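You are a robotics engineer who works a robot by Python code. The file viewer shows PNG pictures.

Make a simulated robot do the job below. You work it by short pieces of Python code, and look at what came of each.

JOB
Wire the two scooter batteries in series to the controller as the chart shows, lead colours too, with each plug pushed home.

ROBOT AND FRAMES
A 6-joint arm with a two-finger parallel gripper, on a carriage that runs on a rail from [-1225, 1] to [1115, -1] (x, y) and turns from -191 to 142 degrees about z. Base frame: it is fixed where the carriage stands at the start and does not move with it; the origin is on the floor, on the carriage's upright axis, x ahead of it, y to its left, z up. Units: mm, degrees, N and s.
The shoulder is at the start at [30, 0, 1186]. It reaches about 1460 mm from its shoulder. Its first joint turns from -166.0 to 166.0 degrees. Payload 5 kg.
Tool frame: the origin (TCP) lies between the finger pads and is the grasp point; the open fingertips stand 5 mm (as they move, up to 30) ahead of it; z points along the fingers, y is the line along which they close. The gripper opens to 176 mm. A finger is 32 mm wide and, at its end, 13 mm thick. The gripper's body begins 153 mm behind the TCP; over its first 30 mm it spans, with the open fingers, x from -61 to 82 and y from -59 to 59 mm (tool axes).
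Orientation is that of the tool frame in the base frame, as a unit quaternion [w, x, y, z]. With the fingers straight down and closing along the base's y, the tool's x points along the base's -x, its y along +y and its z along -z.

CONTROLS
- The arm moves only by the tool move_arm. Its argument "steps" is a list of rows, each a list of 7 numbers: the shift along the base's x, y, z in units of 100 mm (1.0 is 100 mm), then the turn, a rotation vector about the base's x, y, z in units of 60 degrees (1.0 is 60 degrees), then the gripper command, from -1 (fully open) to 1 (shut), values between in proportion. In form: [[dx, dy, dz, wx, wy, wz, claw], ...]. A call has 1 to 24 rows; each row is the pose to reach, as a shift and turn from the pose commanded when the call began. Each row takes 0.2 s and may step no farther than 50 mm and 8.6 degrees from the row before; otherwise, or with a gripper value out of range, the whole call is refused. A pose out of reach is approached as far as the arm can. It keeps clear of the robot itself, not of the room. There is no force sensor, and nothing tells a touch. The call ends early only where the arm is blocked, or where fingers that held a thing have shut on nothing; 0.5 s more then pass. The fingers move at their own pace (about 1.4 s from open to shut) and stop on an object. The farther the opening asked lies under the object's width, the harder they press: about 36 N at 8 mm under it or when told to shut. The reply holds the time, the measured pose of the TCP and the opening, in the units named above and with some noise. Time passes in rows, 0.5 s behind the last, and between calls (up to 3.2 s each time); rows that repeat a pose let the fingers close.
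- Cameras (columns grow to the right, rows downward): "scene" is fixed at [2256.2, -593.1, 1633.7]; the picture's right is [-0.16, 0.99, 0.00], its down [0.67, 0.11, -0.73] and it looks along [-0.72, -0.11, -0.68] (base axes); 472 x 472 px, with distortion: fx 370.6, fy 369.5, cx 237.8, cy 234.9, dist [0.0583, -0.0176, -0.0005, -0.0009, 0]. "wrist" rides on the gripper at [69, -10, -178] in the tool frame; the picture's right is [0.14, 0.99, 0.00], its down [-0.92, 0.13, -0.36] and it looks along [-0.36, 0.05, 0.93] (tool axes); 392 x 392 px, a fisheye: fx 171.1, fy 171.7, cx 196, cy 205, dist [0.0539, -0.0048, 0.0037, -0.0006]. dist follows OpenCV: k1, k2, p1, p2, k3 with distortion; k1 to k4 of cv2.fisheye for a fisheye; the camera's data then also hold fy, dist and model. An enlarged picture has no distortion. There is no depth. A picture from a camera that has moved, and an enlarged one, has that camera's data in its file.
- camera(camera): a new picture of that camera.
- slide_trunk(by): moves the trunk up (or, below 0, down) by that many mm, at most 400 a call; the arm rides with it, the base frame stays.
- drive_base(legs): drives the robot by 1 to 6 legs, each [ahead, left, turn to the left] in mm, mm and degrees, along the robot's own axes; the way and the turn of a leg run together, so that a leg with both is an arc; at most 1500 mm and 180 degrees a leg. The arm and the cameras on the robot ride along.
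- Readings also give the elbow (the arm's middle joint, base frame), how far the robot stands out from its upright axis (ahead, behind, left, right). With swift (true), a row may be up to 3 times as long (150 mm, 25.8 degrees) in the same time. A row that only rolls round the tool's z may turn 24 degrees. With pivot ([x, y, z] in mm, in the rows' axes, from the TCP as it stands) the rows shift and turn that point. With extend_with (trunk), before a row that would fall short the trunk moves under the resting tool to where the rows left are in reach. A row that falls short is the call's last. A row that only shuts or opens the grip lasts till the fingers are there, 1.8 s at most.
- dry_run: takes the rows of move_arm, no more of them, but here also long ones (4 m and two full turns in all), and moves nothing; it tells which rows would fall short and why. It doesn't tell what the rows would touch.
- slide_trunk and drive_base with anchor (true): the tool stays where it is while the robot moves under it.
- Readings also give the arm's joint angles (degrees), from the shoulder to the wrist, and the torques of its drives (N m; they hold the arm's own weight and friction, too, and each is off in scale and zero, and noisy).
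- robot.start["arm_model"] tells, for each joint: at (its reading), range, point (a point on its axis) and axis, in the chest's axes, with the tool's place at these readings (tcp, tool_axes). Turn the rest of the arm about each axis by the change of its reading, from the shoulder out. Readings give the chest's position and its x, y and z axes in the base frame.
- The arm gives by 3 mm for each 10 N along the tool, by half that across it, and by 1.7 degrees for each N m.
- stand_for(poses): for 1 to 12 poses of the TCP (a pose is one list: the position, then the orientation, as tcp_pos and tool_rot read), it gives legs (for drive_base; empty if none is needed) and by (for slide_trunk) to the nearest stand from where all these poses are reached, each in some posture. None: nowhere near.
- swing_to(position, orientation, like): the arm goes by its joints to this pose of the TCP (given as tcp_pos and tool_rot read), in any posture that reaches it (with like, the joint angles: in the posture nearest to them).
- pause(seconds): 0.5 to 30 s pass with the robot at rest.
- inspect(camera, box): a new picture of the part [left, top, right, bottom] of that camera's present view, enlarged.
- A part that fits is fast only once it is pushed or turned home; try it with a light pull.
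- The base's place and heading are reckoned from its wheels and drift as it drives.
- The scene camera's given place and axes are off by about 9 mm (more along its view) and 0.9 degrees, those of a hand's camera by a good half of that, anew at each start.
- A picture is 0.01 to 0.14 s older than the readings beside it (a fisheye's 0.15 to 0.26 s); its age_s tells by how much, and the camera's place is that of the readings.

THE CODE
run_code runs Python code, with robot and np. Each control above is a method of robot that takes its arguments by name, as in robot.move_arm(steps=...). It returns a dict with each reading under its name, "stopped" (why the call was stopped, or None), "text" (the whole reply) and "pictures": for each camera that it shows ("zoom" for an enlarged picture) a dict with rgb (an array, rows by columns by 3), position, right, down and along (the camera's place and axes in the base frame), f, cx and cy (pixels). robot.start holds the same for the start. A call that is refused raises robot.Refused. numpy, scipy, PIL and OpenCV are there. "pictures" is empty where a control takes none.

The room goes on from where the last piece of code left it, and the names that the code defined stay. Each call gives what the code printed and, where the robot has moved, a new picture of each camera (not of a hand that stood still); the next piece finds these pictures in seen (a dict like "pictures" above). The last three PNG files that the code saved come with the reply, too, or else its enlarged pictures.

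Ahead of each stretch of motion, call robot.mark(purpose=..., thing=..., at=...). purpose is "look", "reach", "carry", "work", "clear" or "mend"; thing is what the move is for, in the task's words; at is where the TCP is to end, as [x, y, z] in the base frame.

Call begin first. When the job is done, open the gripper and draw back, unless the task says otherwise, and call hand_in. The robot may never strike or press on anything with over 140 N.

Request:
begin()

```text
The code runs in /workdir/runs/start0.
t: 0.0
tcp_pos: [717.9, -95.3, 986.9]
tool_rot: [0.0, 0.0, 1.0, 0.0]
width: 176.0
joint angles: [7.9, 34.7, 0.0, 113.4, 0.0, 31.9, -7.9]
joint torques: [4.54, -59.71, 5.72, -28.73, 1.02, 0.08, -0.58]
elbow: [431.7, -54.5, 1693.3]
trunk travel left (down, up): [-153.0, 197.0]
robot x, y, heading: [-2.4, -0.3, -0.0]
stands out: [1345.0, 1455.0, 371.0, 247.0]
chest position: [-0.0, -0.4, 1185.0]
chest axes: [[1.0, 0.0, 0.0], [0.0, 1.0, 0.0], [0.0, 0.0, 1.0]]
at 0 s; pictures: scene, wrist
```

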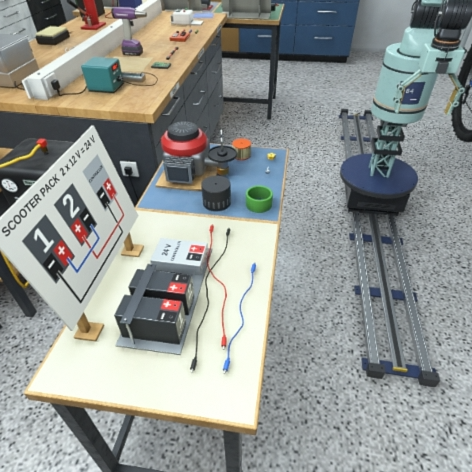

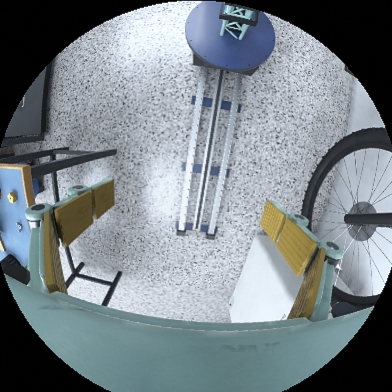

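```python
print(robot.start.keys())
print(robot.start['arm_model'])
for k,v in robot.start['pictures'].items():
    print(k,{a:b for a,b in v.items() if a!='rgb'})
r1=robot.inspect(camera='scene',box=[0,120,170,330])
r2=robot.inspect(camera='scene',box=[100,220,270,390])
r3=robot.inspect(camera='scene',box=[125,260,215,350])
print(r3['text'])
print({a:b for a,b in r3['pictures']['zoom'].items() if a!='rgb'}, r3['pictures']['zoom']['rgb'].shape)
```

```text
dict_keys(['stopped', 'text', 't', 'tcp_pos', 'tool_rot', 'width', 'joint angles', 'joint torques', 'elbow', 'trunk travel left (down, up)', 'robot x, y, heading', 'stands out', 'chest position', 'chest axes', 'pictures', 'arm_model'])
{'at': [7.89, 34.69, 0.0, 113.38, 0.01, 31.92, -7.9], 'range': [[-164.0, 164.0], [-84.0, 118.0], [0.0, 0.0], [2.0, 147.0], [-164.0, 164.0], [-115.0, 115.0], [-172.0, 172.0]], 'point': [[30.0, 0.0, -178.0], [30.0, 0.0, 0.0], [139.9, -15.2, 160.2], [432.9, -55.8, 508.5], [549.6, -72.0, 404.5], [717.2, -95.2, 133.1], [717.2, -95.2, 63.1]], 'axis': [[0.0, 0.0, -1.0], [0.1372, 0.9905, 0.0], [0.0, 0.0, 0.0], [0.1372, 0.9905, 0.0], [0.5239, -0.0726, -0.8487], [0.1373, 0.9905, 0.0001], [0.0001, 0.0001, -1.0]], 'slides': [False, False, False, False, False, False, False], 'tcp': [717.2, -95.2, -199.9], 'tool_axes': [[-1.0, -0.0002, -0.0001], [-0.0002, 1.0, 0.0001], [0.0001, 0.0001, -1.0]]}
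scene {'position': array([2256.2, -593.1, 1633.7]), 'right': array([-0.1568,  0.9876,  0.    ]), 'down': array([ 0.6736,  0.1069, -0.7313]), 'along': array([-0.7223, -0.1146, -0.682 ]), 'f': 370.6, 'cx': 237.8, 'cy': 234.9, 'fy': 369.5, 'dist': array([ 0.0583, -0.0176, -0.0005, -0.0009,  0.    ]), 'model': 'radial', 'age_s': 0.037}
wrist {'position': array([ 648.5, -104.2, 1163.1]), 'right': array([-1.386e-01,  9.904e-01,  5.000e-04]), 'down': array([0.923 , 0.1289, 0.3624]), 'along': array([ 0.3588,  0.0506, -0.932 ]), 'f': 171.1, 'cx': 196.0, 'cy': 205.0, 'fy': 171.7, 'dist': array([ 0.0539, -0.0048,  0.0037, -0.0006]), 'model': 'fisheye', 'age_s': 0.197}
5.26 times; it has an f, cx and cy of its own
{'position': array([2256.2, -593.1, 1633.7]), 'right': array([-0.1568,  0.9876,  0.    ]), 'down': array([ 0.6736,  0.1069, -0.7313]), 'along': array([-0.7223, -0.1146, -0.682 ]), 'f': 1949.0, 'cx': 590.2, 'cy': -131.9, 'age_s': 0.037} (472, 472, 3)
at 0 s; pictures: 002_zoom.png, 003_zoom.png, 004_zoom.png
```

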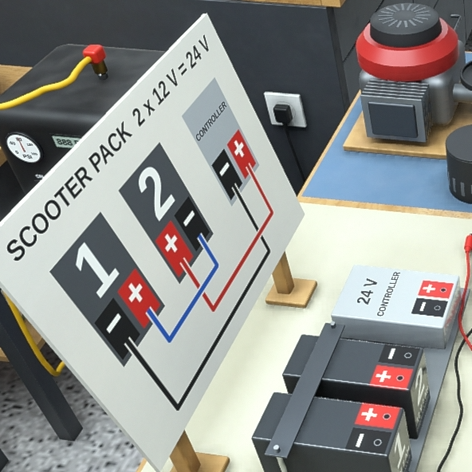

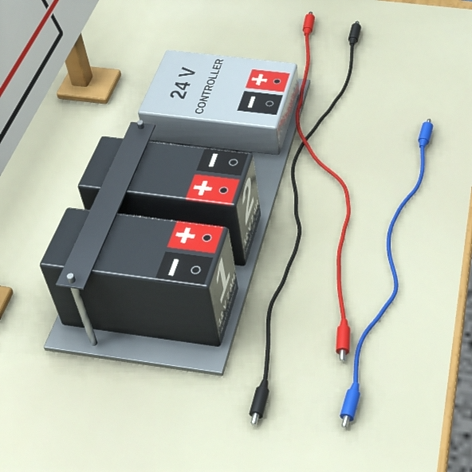

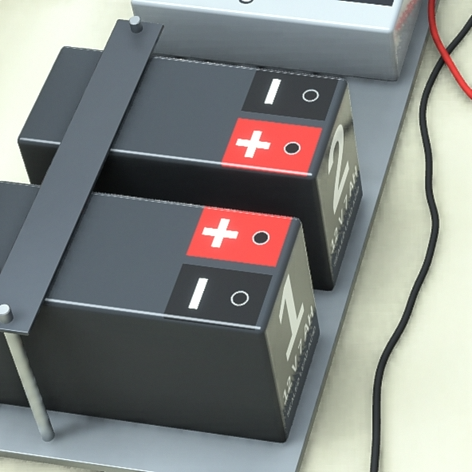

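```python
from PIL import Image
import cv2
Z={}
def insp(name,cam,box):
    r=robot.inspect(camera=cam,box=box)
    Z[name]=r['pictures']['zoom']
    return Z[name]
def sheet(names,fn,cols=None,scale=1):
    ims=[Z[n]['rgb'] for n in names]
    if scale!=1: ims=[cv2.resize(i,None,fx=scale,fy=scale,interpolation=cv2.INTER_CUBIC) for i in ims]
    cols=cols or len(ims)
    h=max(i.shape[0] for i in ims);w=max(i.shape[1] for i in ims)
    rows=(len(ims)+cols-1)//cols
    S=np.zeros((rows*h,cols*w,3),np.uint8)
    for k,i in enumerate(ims):
        S[(k//cols)*h:(k//cols)*h+i.shape[0],(k%cols)*w:(k%cols)*w+i.shape[1]]=i
    Image.fromarray(S).save(fn)
insp('ch','scene',[25,180,155,310])
insp('near','scene',[170,315,248,393])
insp('far','scene',[190,210,268,288])
insp('bat','scene',[130,260,208,338])
insp('ctl','scene',[145,220,223,298])
sheet(['ch'],'a.png',scale=2)
sheet(['near','far'],'b.png',scale=2)
sheet(['bat','ctl'],'c.png',scale=2)
```

```text
at 0 s; pictures: a.png, b.png, c.png
```

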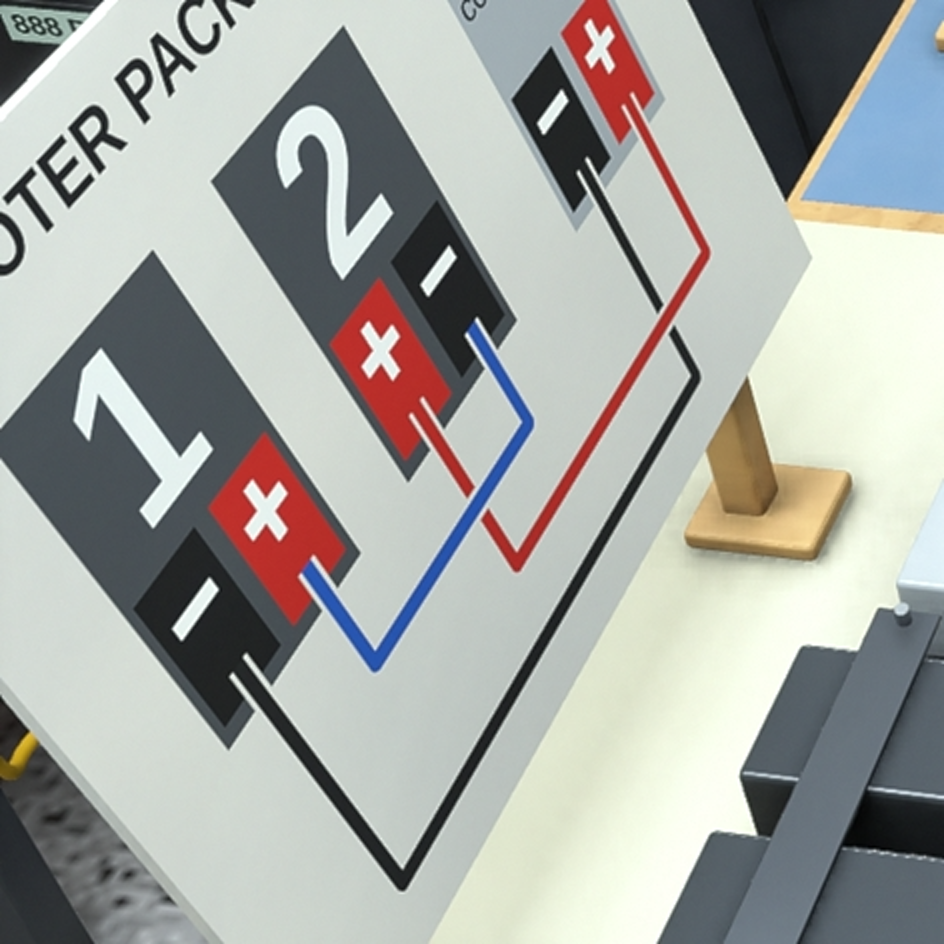

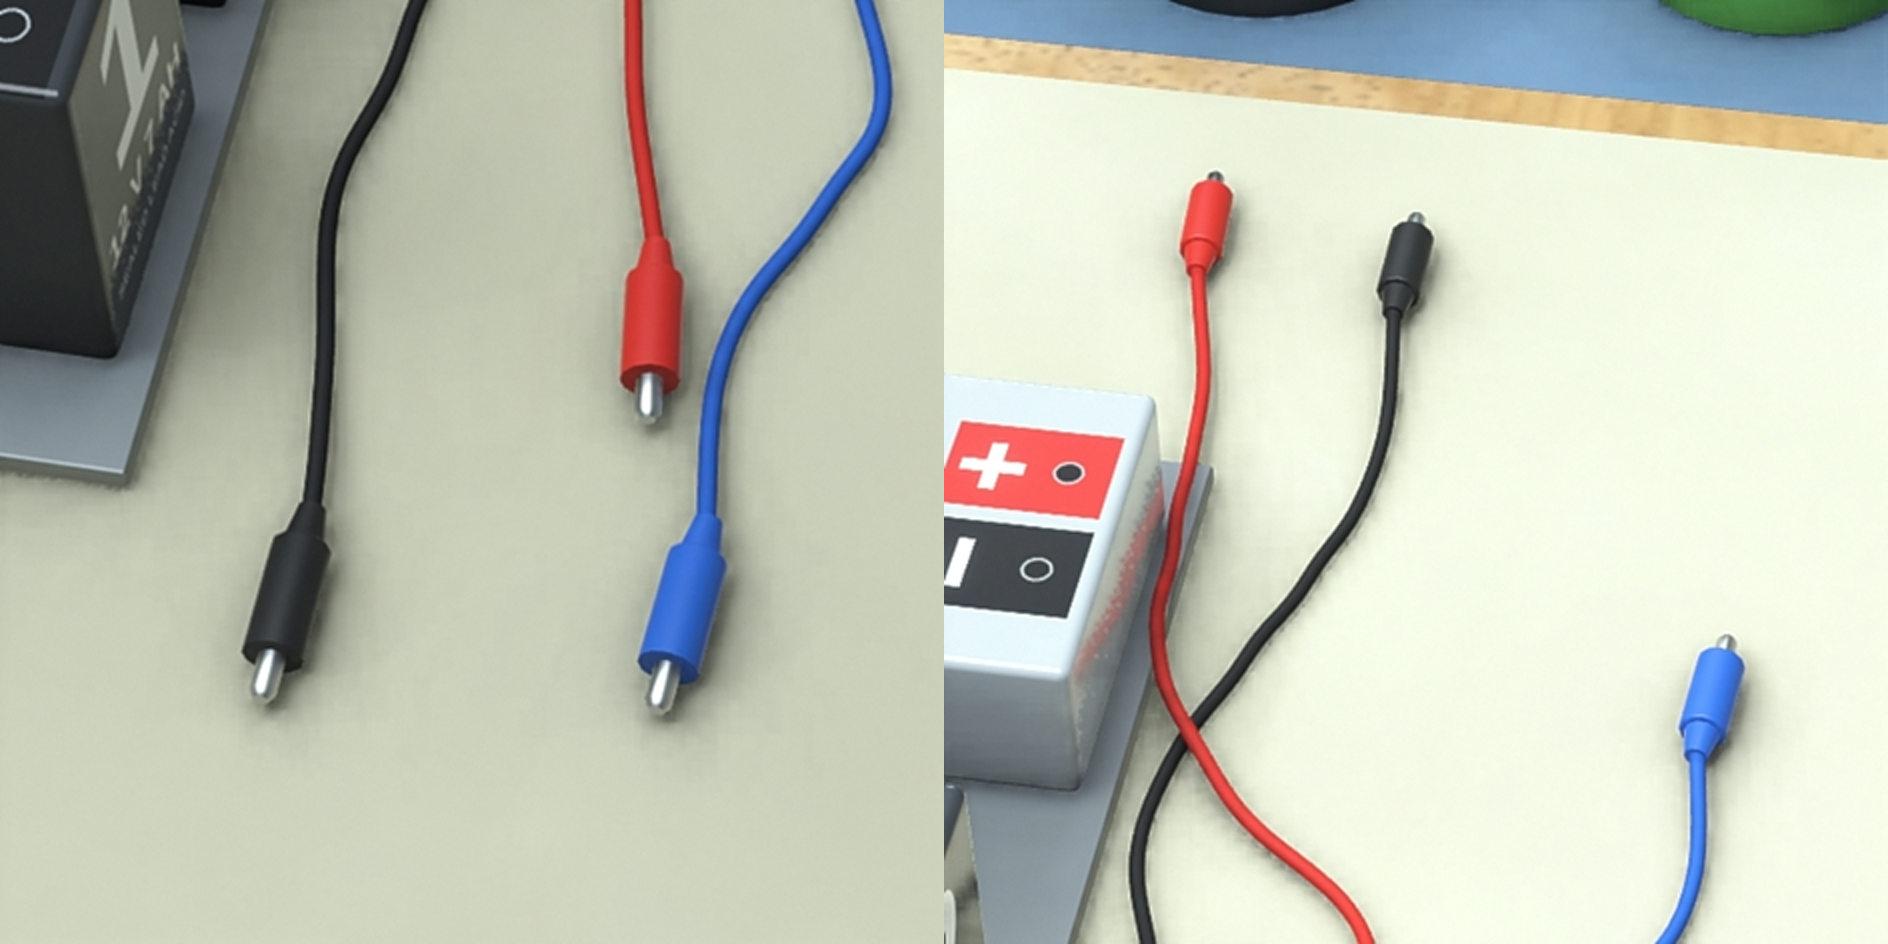

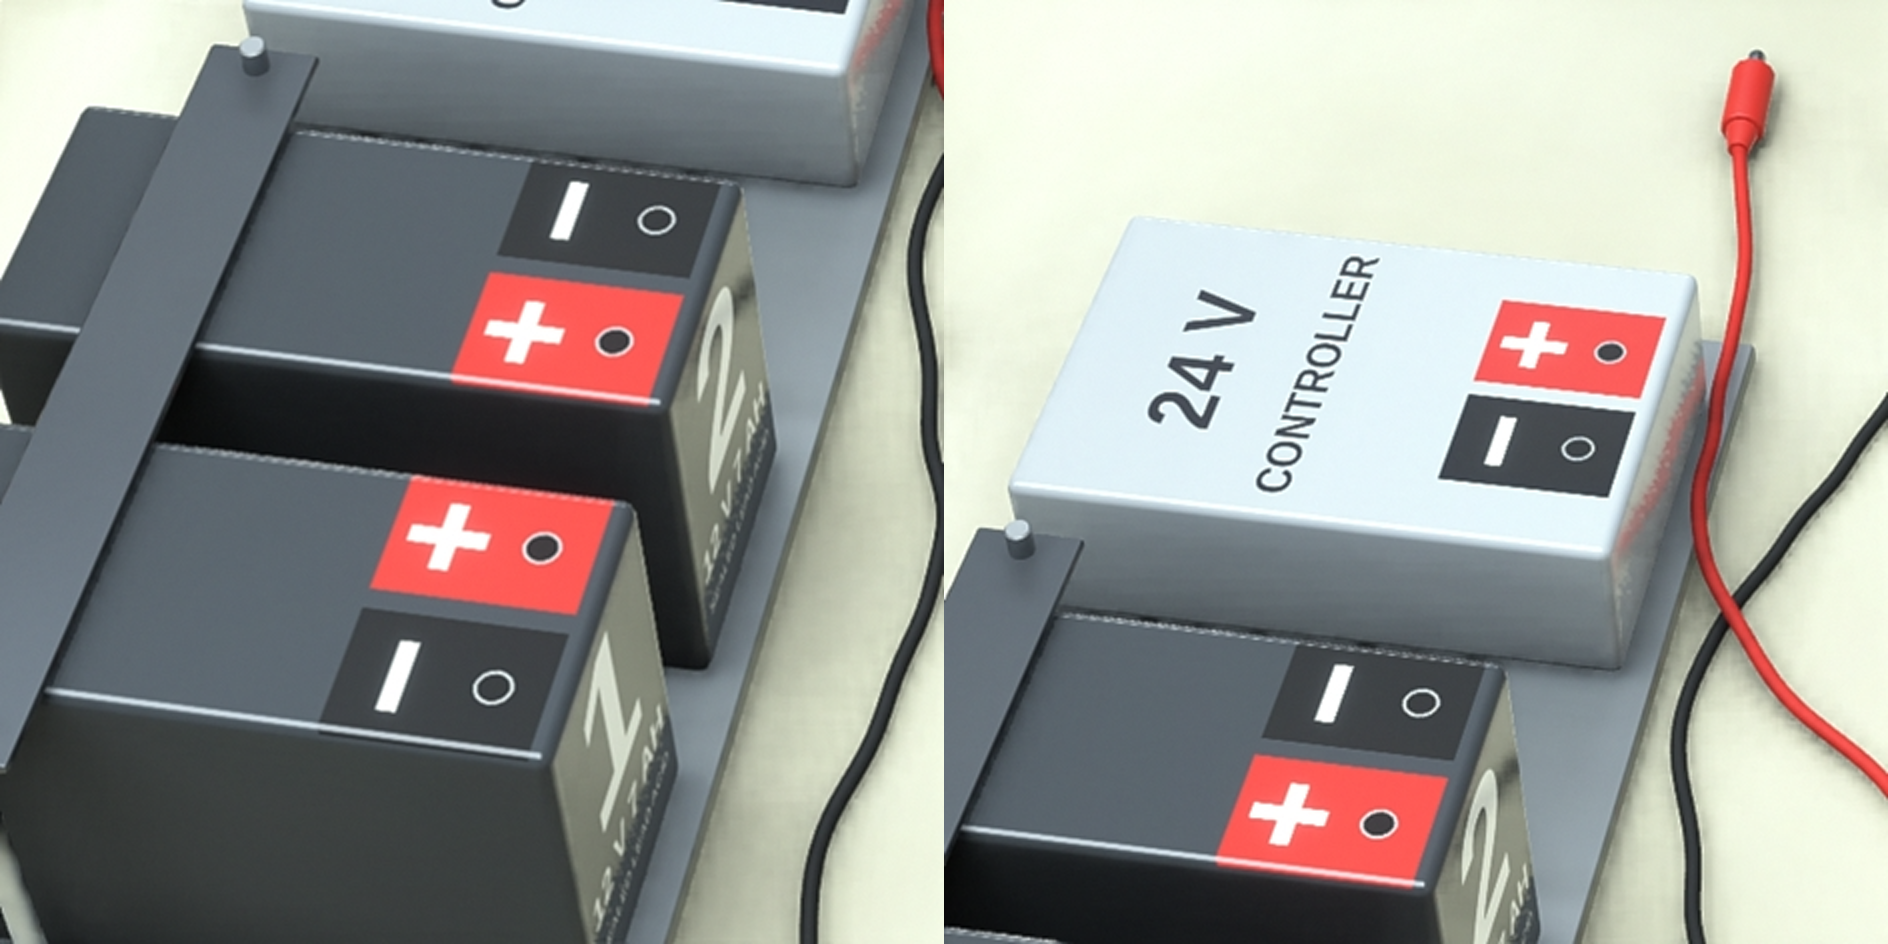

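```python
from scipy.spatial.transform import Rotation as Rot, Slerp
from scipy.optimize import least_squares
np.set_printoptions(precision=2,suppress=True,linewidth=160)
def unit(v): v=np.array(v,float); return v/np.linalg.norm(v)
def camR(p): return np.array([p['right'],p['down'],p['along']]).T
def Kof(p): return np.array([[p['f'],0,p['cx']],[0,p.get('fy',p['f']),p['cy']],[0,0,1.]])
def ray(p,u,v):
    m=p.get('model')
    pt=np.array([[[u,v]]],float)
    if m=='fisheye': xy=cv2.fisheye.undistortPoints(pt,Kof(p),np.array(p['dist'],float))[0,0]
    elif m=='radial': xy=cv2.undistortPoints(pt,Kof(p),np.array(p['dist'],float))[0,0]
    else: xy=[(u-p['cx'])/p['f'],(v-p['cy'])/p.get('fy',p['f'])]
    return np.array(p['position'],float),unit(camR(p)@[xy[0],xy[1],1])
def proj(p,X):
    X=np.atleast_2d(np.array(X,float)); c=(X-p['position'])@camR(p)
    m=p.get('model')
    if m=='fisheye': return cv2.fisheye.projectPoints(c[:,None,:],np.zeros(3),np.zeros(3),Kof(p),np.array(p['dist'],float))[0][:,0]
    if m=='radial': return cv2.projectPoints(c,np.zeros(3),np.zeros(3),Kof(p),np.array(p['dist'],float))[0][:,0]
    return np.c_[c[:,0]/c[:,2]*p['f']+p['cx'],c[:,1]/c[:,2]*p.get('fy',p['f'])+p['cy']]
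def onz(p,u,v,z):
    o,d=ray(p,u,v); return o+d*(z-o[2])/d[2]
def tri(rays):
    A=np.zeros((3,3));b=np.zeros(3)
    for o,d in rays:
        M=np.eye(3)-np.outer(d,d);A+=M;b+=M@o
    X=np.linalg.solve(A,b)
    return X,[np.linalg.norm(np.cross(X-o,d)) for o,d in rays]
insp('w_l','wrist',[0,140,100,240])
insp('s_blue','scene',[220,135,298,213])
insp('w_f1','wrist',[15,165,135,285])
insp('w_f2','wrist',[245,185,365,305])
insp('s_rob','scene',[320,0,472,220])
insp('w_all','wrist',[60,0,330,270])
for n in ['w_l','w_f1']: print({a:b for a,b in Z[n].items() if a!='rgb'},Z[n]['rgb'].shape)
sheet(['w_l','s_blue'],'a.png',scale=2)
sheet(['w_f1','w_f2'],'b.png',scale=2)
sheet(['s_rob','w_all'],'c.png',scale=2)
```

```text
{'position': array([ 648.5, -104.2, 1163.1]), 'right': array([-0.14,  0.99,  0.  ]), 'down': array([0.92, 0.13, 0.36]), 'along': array([ 0.36,  0.05, -0.93]), 'f': 157.8, 'cx': 338.2, 'cy': 338.2, 'age_s': 0.197} (392, 392, 3)
{'position': array([ 648.5, -104.2, 1163.1]), 'right': array([-0.14,  0.99,  0.  ]), 'down': array([0.92, 0.13, 0.36]), 'along': array([ 0.36,  0.05, -0.93]), 'f': 284.9, 'cx': 497.6, 'cy': 136.8, 'age_s': 0.197} (392, 392, 3)
at 0 s; pictures: a.png, b.png, c.png
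```

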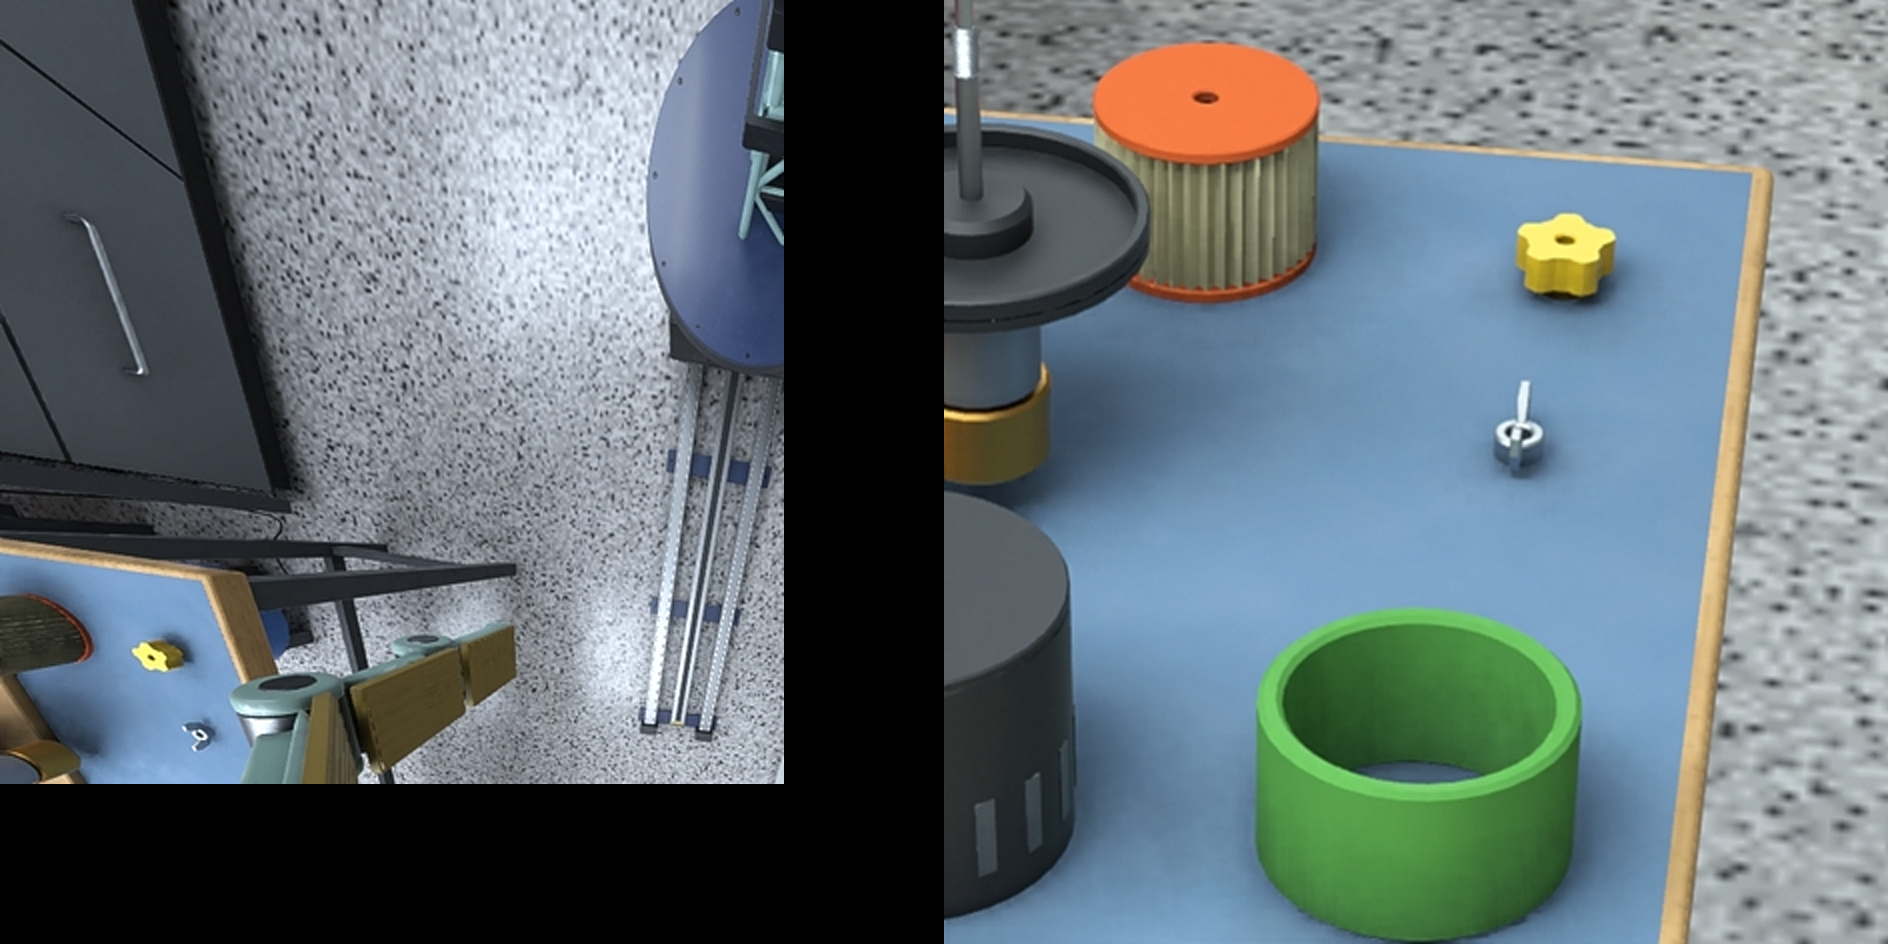

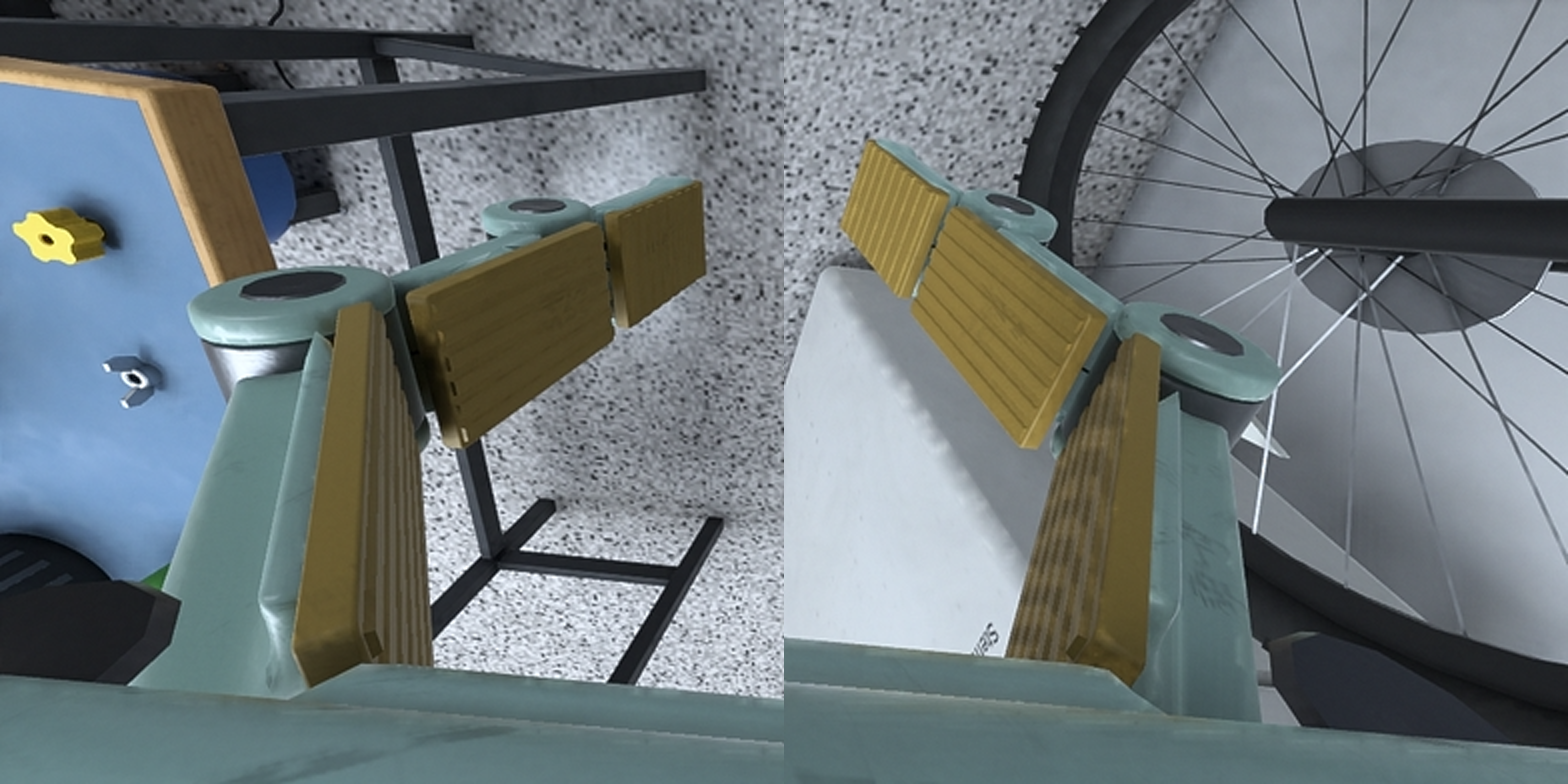

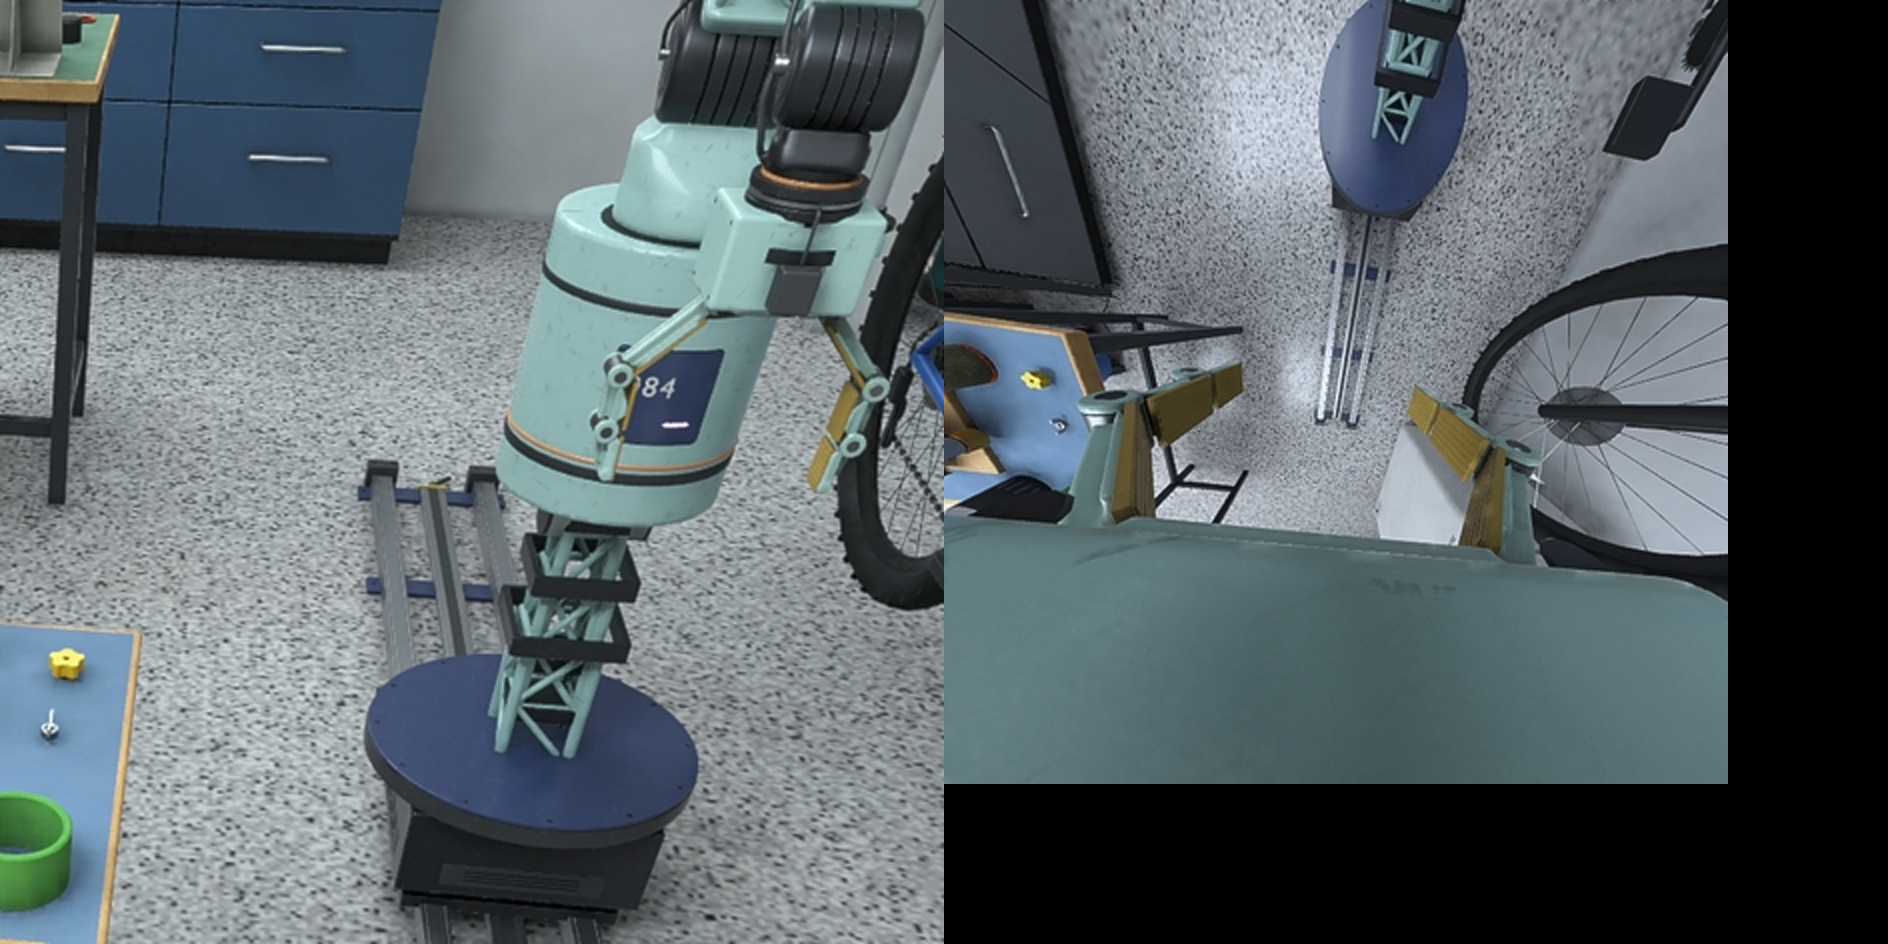

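```python
def S2(u,v,off=0,s=2): return ((u-off+0.5)/s-0.5,(v+0.5)/s-0.5)
print('knob',tri([ray(Z['w_f1'],*S2(47,240)),ray(Z['s_blue'],*S2(1564,240,944))]))
print('nut',tri([ray(Z['w_f1'],*S2(135,379)),ray(Z['s_blue'],*S2(1519,433,944))]))
print('corner',tri([ray(Z['w_f1'],*S2(137,101)),ray(Z['s_blue'],*S2(1752,174,944))]))
tcp0=np.array(robot.start['tcp_pos'])
# finger pad corners
for nm,n,pts,off,y in [('L','w_f1',[(703,181),(706,273),(618,213),(630,327)],0,-88),('R','w_f2',[(868,142),(840,230),(944,197),(903,297)],784,88)]:
    for p in pts:
        o,d=ray(Z[n],*S2(*p,off)); X=o+d*((tcp0[1]+y)-o[1])/d[1]; print(nm,(X-tcp0)*[-1,1,-1])
for zt in [700,750,800,850]:
    print('table',zt)
    P=lambda n,u,v,off,dz: onz(Z[n],*S2(u,v,off),zt+dz)
    print(' blk near tip',P('near',263,703,0,6),'front',P('near',271,655,0,6),'w',np.linalg.norm(P('near',242,650,0,6)-P('near',302,661,0,6)))
    b=P('bat',708,668,0,5)
    o,d=ray(Z['bat'],*S2(668,405)); 
    t=np.dot(b[:2]-o[:2],d[:2])/np.dot(d[:2],d[:2]); top=o+t*d
    print(' bat2 corner',b,top)
    zb=top[2]
    print(' sockets',[onz(Z['bat'],*S2(u,v),zb) for u,v in [(493,688),(542,548),(614,341),(656,220)]])
    print(' width',np.linalg.norm(onz(Z['bat'],*S2(668,405),zb)-onz(Z['bat'],*S2(742,183),zb)),'len',np.linalg.norm(onz(Z['bat'],*S2(87,106),zb)-onz(Z['bat'],*S2(742,183),zb)))
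```

```text
knob (array([ 846.99, -678.09,  808.38]), [np.float64(12.897606239167866), np.float64(12.897606239167768)])
nut (array([ 957.78, -682.91,  797.71]), [np.float64(12.232529580934786), np.float64(12.232529580934598)])
corner (array([ 754.58, -615.88,  787.92]), [np.float64(13.337417048430883), np.float64(13.337417048430906)])
L [ 23.32 -88.   -12.55]
L [ -5.21 -88.   -13.36]
L [ 24.51 -88.   -52.24]
L [ -4.23 -88.   -52.16]
R [14.   88.   14.56]
R [-20.18  88.    14.7 ]
R [ 15.81  88.   -33.58]
R [-16.59  88.   -32.27]
table 700
 blk near tip [1815.56 -784.86  706.  ] front [1804.62 -785.84  706.  ] w 13.52778088179235
 bat2 corner [1641.77 -838.56  705.  ] [1641.72 -838.44  808.73]
 sockets [array([1722.78, -856.08,  808.73]), array([1685.14, -855.9 ,  808.73]), array([1625.5 , -855.73,  808.73]), array([1588.21, -855.64,  808.73])]
 width 68.06254955939478 len 164.83042489434592
table 750
 blk near tip [1839.31 -774.53  756.  ] front [1828.96 -775.45  756.  ] w 12.798677675917892
 bat2 corner [1674.85 -825.35  755.  ] [1674.8  -825.23  853.14]
 sockets [array([1751.5 , -841.92,  853.14]), array([1715.88, -841.76,  853.14]), array([1659.45, -841.59,  853.14]), array([1624.18, -841.5 ,  853.14])]
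 width 64.39815042300012 len 155.95616922005152
table 800
 blk near tip [1863.06 -764.19  806.  ] front [1853.3  -765.06  806.  ] w 12.069574470043653
 bat2 corner [1707.93 -812.13  805.  ] [1707.89 -812.02  897.56]
 sockets [array([1780.22, -827.76,  897.56]), array([1746.63, -827.61,  897.56]), array([1693.41, -827.45,  897.56]), array([1660.14, -827.37,  897.56])]
 width 60.73375128660543 len 147.08191354575698
table 850
 blk near tip [1886.81 -753.86  856.  ] front [1877.64 -754.68  856.  ] w 11.340471264169308
 bat2 corner [1741.01 -798.92  855.  ] [1740.97 -798.81  941.97]
 sockets [array([1808.94, -813.61,  941.97]), array([1777.37, -813.46,  941.97]), array([1727.37, -813.31,  941.97]), array([1696.1 , -813.23,  941.97])]
 width 57.06935215021076 len 138.20765787146246
at 0 s; pictures: none, as the robot has not moved
```

```python
W0=robot.start['pictures']['wrist'];SC0=robot.start['pictures']['scene']
print('wheel bottom',tri([ray(W0,305,215),ray(SC0,467,141)]))
for uv in [(258,236),(232,290),(230,320),(345,70),(360,50)]: print('floor',onz(W0,*uv,0))
AM=robot.start['arm_model']
JI=[0,1,3,4,5,6]
def fk(q,chest,Rc=np.eye(3),pts=False):
    R=np.eye(3);t=np.zeros(3);out=[]
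    for i in JI:
        a=unit(AM['axis'][i]);p=np.array(AM['point'][i])
        out.append(chest+Rc@(R@p+t))
        Ri=Rot.from_rotvec(a*np.radians(q[i]-AM['at'][i])).as_matrix()
        t=t+R@(p-Ri@p);R=R@Ri
    P=chest+Rc@(R@np.array(AM['tcp'])+t);RR=Rc@R@np.array(AM['tool_axes']).T
    return (P,RR,out) if pts else (P,RR)
def ik(P,R,q0,chest,Rc=np.eye(3)):
    q=np.array(q0,float)
    def f(x):
        q[JI]=x;p,r=fk(q,chest,Rc)
        return np.r_[p-P,300*Rot.from_matrix(r@R.T).as_rotvec(),0.003*(x-np.array(q0)[JI])]
    s=least_squares(f,np.array(q0,float)[JI]);q[JI]=s.x
    return q,np.linalg.norm(s.fun[:6])
def Rpick(head,th):
    a=np.array([np.cos(np.radians(head)),np.sin(np.radians(head)),0]);up=np.array([0,0,1.]);c,s=np.cos(np.radians(th)),np.sin(np.radians(th))
    z=c*a-s*up;x=s*a+c*up
    return np.array([x,np.cross(z,x),z]).T
def Rins(head,th): return Rpick(head+180,th+90)
zt=780
for nm,n,f,b,off in [('blk n','near',(271,655),(302,545),0),('red n','near',(650,378),(655,275),0),('blu n','near',(667,666),(699,556),0),('red f','far',(1214,190),(1202,250),944),('blk f','far',(1414,231),(1399,292),944),('blu f','far',(1722,660),(1704,730),944)]:
    F=onz(Z[n],*S2(*f,off),zt+6);B=onz(Z[n],*S2(*b,off),zt+6)
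    print(nm,F,B,np.linalg.norm(F-B),np.degrees(np.arctan2(*(F-B)[[1,0]])))
b=onz(Z['ctl'],*S2(1620,670,944),zt+5);o,d=ray(Z['ctl'],*S2(1615,555,944));top=o+d*np.dot(b[:2]-o[:2],d[:2])/np.dot(d[:2],d[:2]);print(b,top)
print([onz(Z['ctl'],*S2(u,v,944),top[2]) for u,v in [(1578,448),(1610,352)]])
print('table corners',[onz(SC0,*uv,zt) for uv in [(257,430),(26,393),(278,224),(138,209)]])
print('chart feet',[onz(SC0,*uv,zt) for uv in [(88,331),(132,250)]])
```

```text
wheel bottom (array([745.68, 120.13, 876.39]), [np.float64(15.17130895213711), np.float64(15.17130895213712)])
floor [1296.42  503.83    0.  ]
floor [1951.12  444.01    0.  ]
floor [2519.57  575.43    0.  ]
floor [-231.99  995.06    0.  ]
floor [-541.96 1182.11    0.  ]
blk n [1843.56 -769.22  786.  ] [1819.61 -768.78  786.  ] 23.957675201336215 -1.0397355725624073
red n [1771.57 -706.    786.  ] [1747.47 -709.43  786.  ] 24.343739928614145 8.095214934730116
blu n [1833.48 -690.98  786.  ] [1809.35 -688.85  786.  ] 24.227508434878914 -5.059262360523816
red f [1325.94 -829.76  786.  ] [1351.38 -827.84  786.  ] 25.52055253824157 -175.69259414258389
blk f [1334.18 -770.33  786.  ] [1359.79 -770.04  786.  ] 25.614602437735805 -179.3563170396613
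blu f [1483.09 -663.97  786.  ] [1507.44 -665.48  786.  ] 24.40547497375637 176.4397103345471
[1550.86 -816.86  785.  ] [1550.37 -815.3   827.16]
[array([1516.92, -832.56,  827.16]), array([1482.92, -832.43,  827.16])]
table corners [array([1951.38, -599.71,  780.  ]), array([ 1950.61, -1129.35,   780.  ]), array([1274.9, -606.9,  780. ]), array([ 1272.31, -1116.18,   780.  ])]
chart feet [array([ 1778.58, -1065.27,   780.  ]), array([ 1476.14, -1061.68,   780.  ])]
at 0 s; pictures: none, as the robot has not moved
```

```python
Z['W0']=W0
insp('bike_s','scene',[392,20,472,160])
insp('bike_w','wrist',[290,120,392,310])
sheet(['W0'],'a.png',scale=3)
sheet(['bike_s','bike_w'],'b.png',scale=2)
```

```text
at 0 s; pictures: a.png, b.png
```

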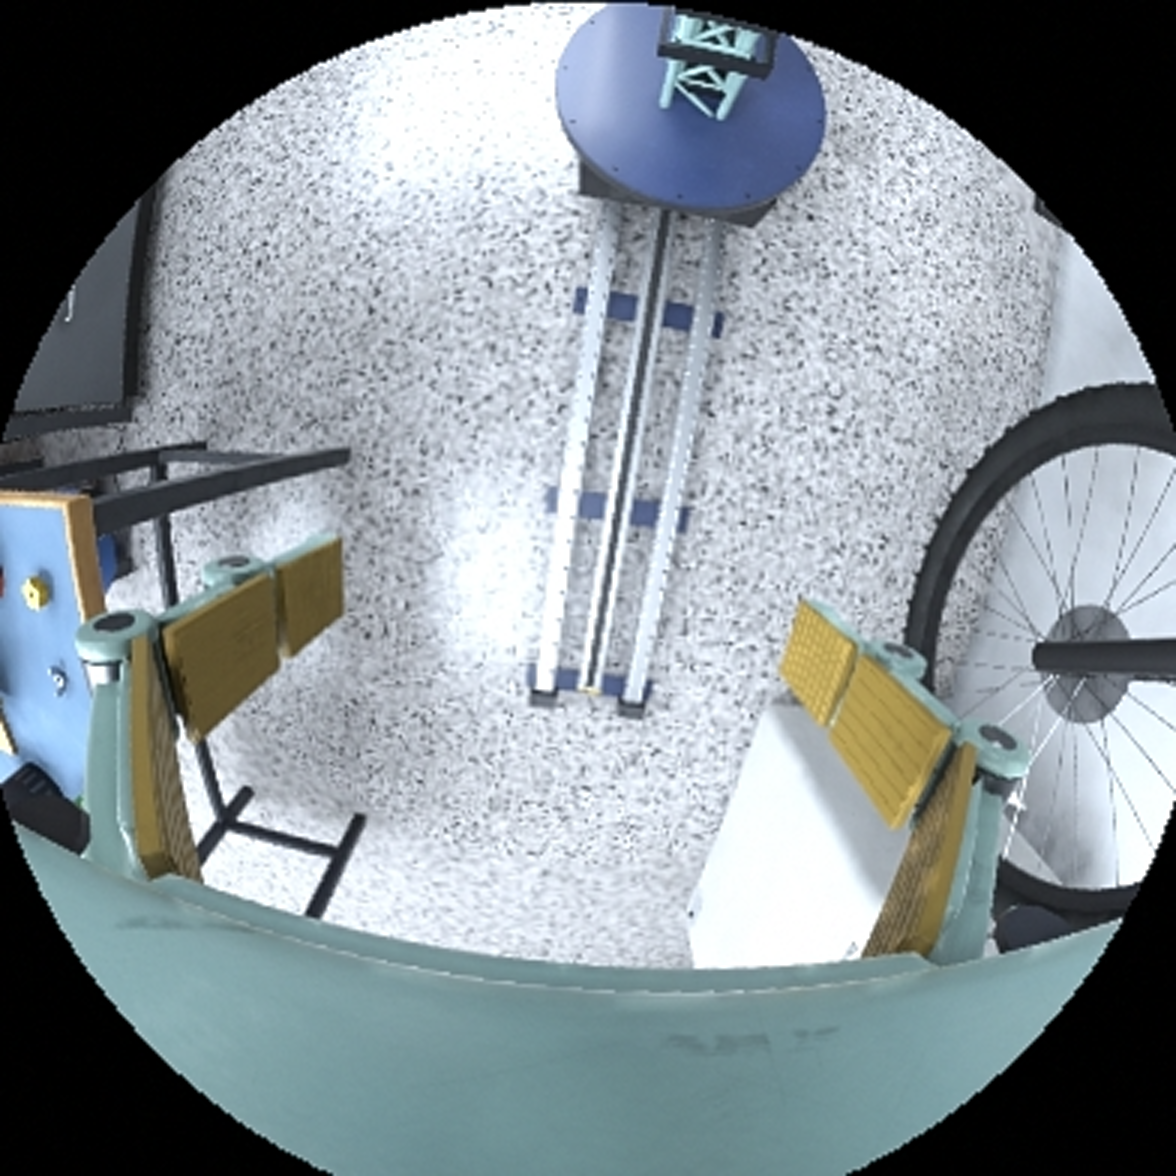

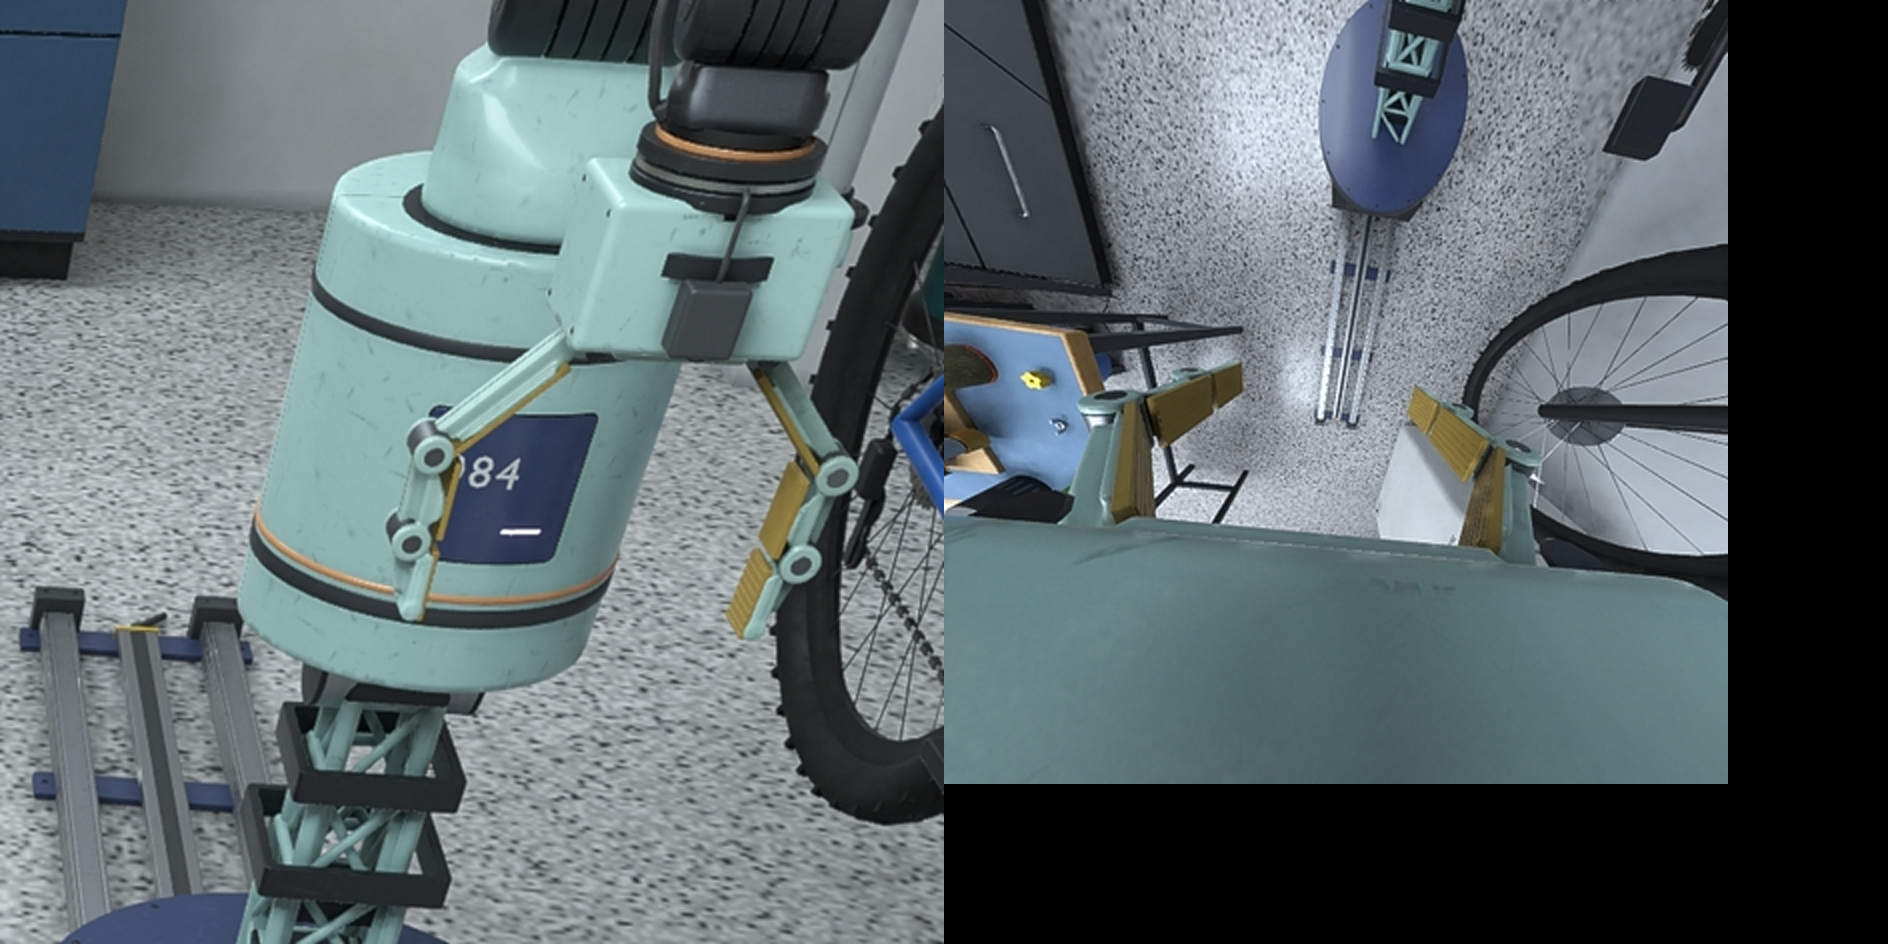

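```python
pts=[(1150,382),(1060,398),(975,470),(925,560),(905,640),(1000,885),(1100,918),(1170,905)]
for y in [300,400,500,600]:
    X=[]
    for p in pts:
        o,d=ray(W0,*S2(*p,0,3));X.append(o+d*(y-o[1])/d[1])
    X=np.array(X)[:,[0,2]]
    s=least_squares(lambda c:np.linalg.norm(X-c[:2],axis=1)-c[2],[900,800,350]);print(y,s.x,np.abs(s.fun).max())
print('pedal',tri([ray(Z['bike_w'],*S2(1640,120,944)),ray(Z['bike_s'],*S2(940,760))]))
for X0,h in [(1100,0),(950,0)]:
    chest=np.array([X0,0,1185.]);Rc=Rot.from_euler('z',h,degrees=True).as_matrix()
    print('stand',X0)
    for nm,P,R in [('red f',[1350,-828,810],Rpick(180,60)),('C+',[1483,-815,860],Rins(-70,60)),('red n',[1750,-709,810],Rpick(8,60)),('1-',[1767,-815,910],Rins(-70,60)),('1- 90',[1767,-815,910],Rins(-90,60)),('blk n',[1820,-769,810],Rpick(0,60)),('blu f',[1507,-665,810],Rpick(180,60))]:
        sols=[]
        for q4 in [-120,-40,40,120]:
          for q5 in [-50,50]:
            q,e=ik(np.array(P,float),R,[55,40,0,100,q4,q5,0],chest,Rc)
            q=(q+180)%360-180
            if e<1 and not any(np.abs(q-s).max()<3 for s in sols): sols.append(q)
        print(nm,[s.round(0) for s in sols])
```

```text
300 [731.13 872.26 218.25] 6.202914276599756
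400 [751.58 800.3  272.24] 7.737528763045816
500 [772.02 728.35 326.24] 9.2721537256283
600 [792.47 656.39 380.23] 10.806757964320639
pedal (array([241.98, 377.48, 672.34]), [np.float64(14.430868940155682), np.float64(14.430868940155905)])
stand 1100
red f [array([ 65.,  62.,   0.,  81., -33.,  55., -41.]), array([ 65.,  62.,   0.,  81., 147., -56., 139.])]
C+ [array([ 65.,  57.,   0., 125.,   5., -62.,   0.]), array([  65.,   57.,    0.,  125., -175.,   62., -180.])]
red n [array([  58.,   59.,    0.,   90., -121.,  -32., -118.]), array([58., 59.,  0., 90., 59., 32., 62.])]
1- [array([ 45.,  57.,   0., 104.,  32., -43., -12.]), array([  45.,   57.,    0.,  104., -148.,   43.,  168.])]
1- 90 [array([ 40.,  59.,   0.,  95.,  67., -46., -28.]), array([  40.,   59.,    0.,   95., -113.,   46.,  152.])]
blk n [array([  56.,   63.,    0.,   78., -128.,  -32.,  -99.]), array([56., 63.,  0., 78., 52., 32., 81.])]
blu f [array([ 51.,  59.,   0.,  90., -28.,  54., -29.]), array([ 51.,  59.,   0.,  90., 152., -54., 151.])]
stand 950
red f [array([ 57.,  67.,   0.,  67., 153., -66., 139.]), array([ 57.,  67.,   0.,  67., -27.,  66., -41.])]
C+ [array([ 53.,  58.,   0., 115.,  18., -53.,  -2.]), array([  53.,   58.,    0.,  115., -162.,   53.,  178.])]
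red n [array([  50.,   65.,    0.,   74., -131.,  -35.,  -98.]), array([50., 65.,  0., 74., 49., 34., 82.])]
1- [array([ 38.,  62.,   0.,  87.,  51., -36., -28.]), array([  38.,   62.,    0.,   87., -129.,   36.,  152.])]
1- 90 [array([ 34.,  66.,   0.,  74.,  86., -46., -47.]), array([ 34.,  66.,   0.,  74., -94.,  46., 133.])]
blk n [array([  49.,   71.,    0.,   58., -141.,  -37.,  -77.]), array([ 49.,  71.,   0.,  58.,  39.,  37., 103.])]
blu f [array([ 44.,  65.,   0.,  72., -22.,  67., -31.]), array([ 44.,  65.,   0.,  72., 158., -67., 149.])]
at 0 s; pictures: none, as the robot has not moved
```

```python
insp('white','wrist',[205,215,305,325])
sheet(['white'],'a.png',scale=2)
def Rgrab(head,th):  # camera on the lead's side
    return Rpick(head,th)@np.diag([-1,-1,1.])
def Rplug(head,th):
    return Rins(head,th)@np.diag([-1,-1,1.])
print(Rgrab(180,85),Rplug(-90,85))
def ss(x): x=np.clip(x,0,1); return x*x*(3-2*x)
chest=np.array([1060,0,1185.])
for nm,P0,h0,P1,q6 in [('blu f',[1503,-665,806],176,[1644,-813,920],120),('red f',[1345,-829,806],184,[1483,-813,870],120),('blk n',[1825,-769,806],0,[1767,-813,920],-50)]:
    q=[55,55,0,90,0,40,q6];print(nm)
    for s in np.linspace(0,1,11):
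        P=np.array(P0)*(1-s)+np.array(P1)*s+[0,0,60*np.sin(np.pi*s)]
        hs=ss(s/0.6) if h0>90 else s
        R=Rgrab(h0+(90-h0)*hs,85+90*s)
        q,e=ik(P,R,q,chest);print('  ',q.round(0),round(e,2))
print(robot.dry_run(steps=[[0,0,0,0,0,-0.1,-1]]))
```

```text
[[ 1.   -0.   -0.09]
 [-0.   -1.    0.  ]
 [-0.09  0.   -1.  ]] [[-0.   -1.   -0.  ]
 [-0.09  0.   -1.  ]
 [ 1.    0.   -0.09]]
blu f
   [ 56.  53.   0. 100.  -8.  30. 135.] 0.0
   [ 59.  50.   0. 102.   7.  25. 125.] 0.0
   [ 61.  48.   0. 106.  25.  17. 122.] 0.0
   [ 59.  45.   0. 111.  68.   5. 101.] 0.0
   [ 54.  44.   0. 115.  36. -12. 156.] 0.0
   [ 49.  46.   0. 114.  57. -26. 154.] 0.0
   [ 45.  48.   0. 113.  60. -38. 159.] 0.0
   [ 44.  52.   0. 113.  56. -48. 165.] 0.0
   [ 42.  56.   0. 111.  53. -59. 169.] 0.0
   [ 41.  61.   0. 109.  51. -69. 172.] 0.0
   [ 41.  66.   0. 104.  50. -79. 173.] 0.0
red f
   [ 71.  57.   0.  88.  -8.  36. 112.] 0.0
   [ 73.  55.   0.  90.   7.  34. 104.] 0.0
   [ 75.  52.   0.  96.  24.  27. 104.] 0.0
   [ 74.  48.   0. 105.  56.  14.  95.] 0.0
   [ 70.  47.   0. 113. 167.  11.   9.] 0.0
   [ 64.  47.   0. 117. 209.  26. -12.] 0.0
   [ 59.  50.   0. 119. 217.  39.  -9.] 0.0
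   [ 57.  53.   0. 121. 216.  53.  -4.] 0.0
   [ 54.  58.   0. 121. 216.  66.  -1.] 0.0
   [ 52.  63.   0. 120. 217.  78.   2.] 0.0
   [ 51.  69.   0. 116. 219.  89.   4.] 0.0
blk n
   [ 47.  70.   0.  53.   5.  53. -50.] 0.0
   [ 46.  73.   0.  43.  -4.  66. -53.] 0.0
   [ 44.  75.   0.  35. -12.  76. -58.] 0.0
   [ 41.  76.   0.  33. -21.  81. -63.] 0.0
   [ 39.  74.   0.  37. -30.  80. -66.] 0.0
   [ 37.  71.   0.  46. -41.  75. -66.] 0.0
   [ 35.  69.   0.  56. -54.  69. -62.] 0.0
   [ 34.  67.   0.  66. -69.  64. -54.] 0.0
   [ 33.  66.   0.  76. -87.  63. -42.] 0.0
   [  34.   67.    0.   84. -105.   66.  -29.] 0.0
   [  35.   69.    0.   90. -122.   73.  -17.] 0.0
{'stopped': None, 'text': 'every row is in reach', 'every row is in reach': '', 'pictures': {}}
at 0 s; pictures: scene, wrist, a.png
```

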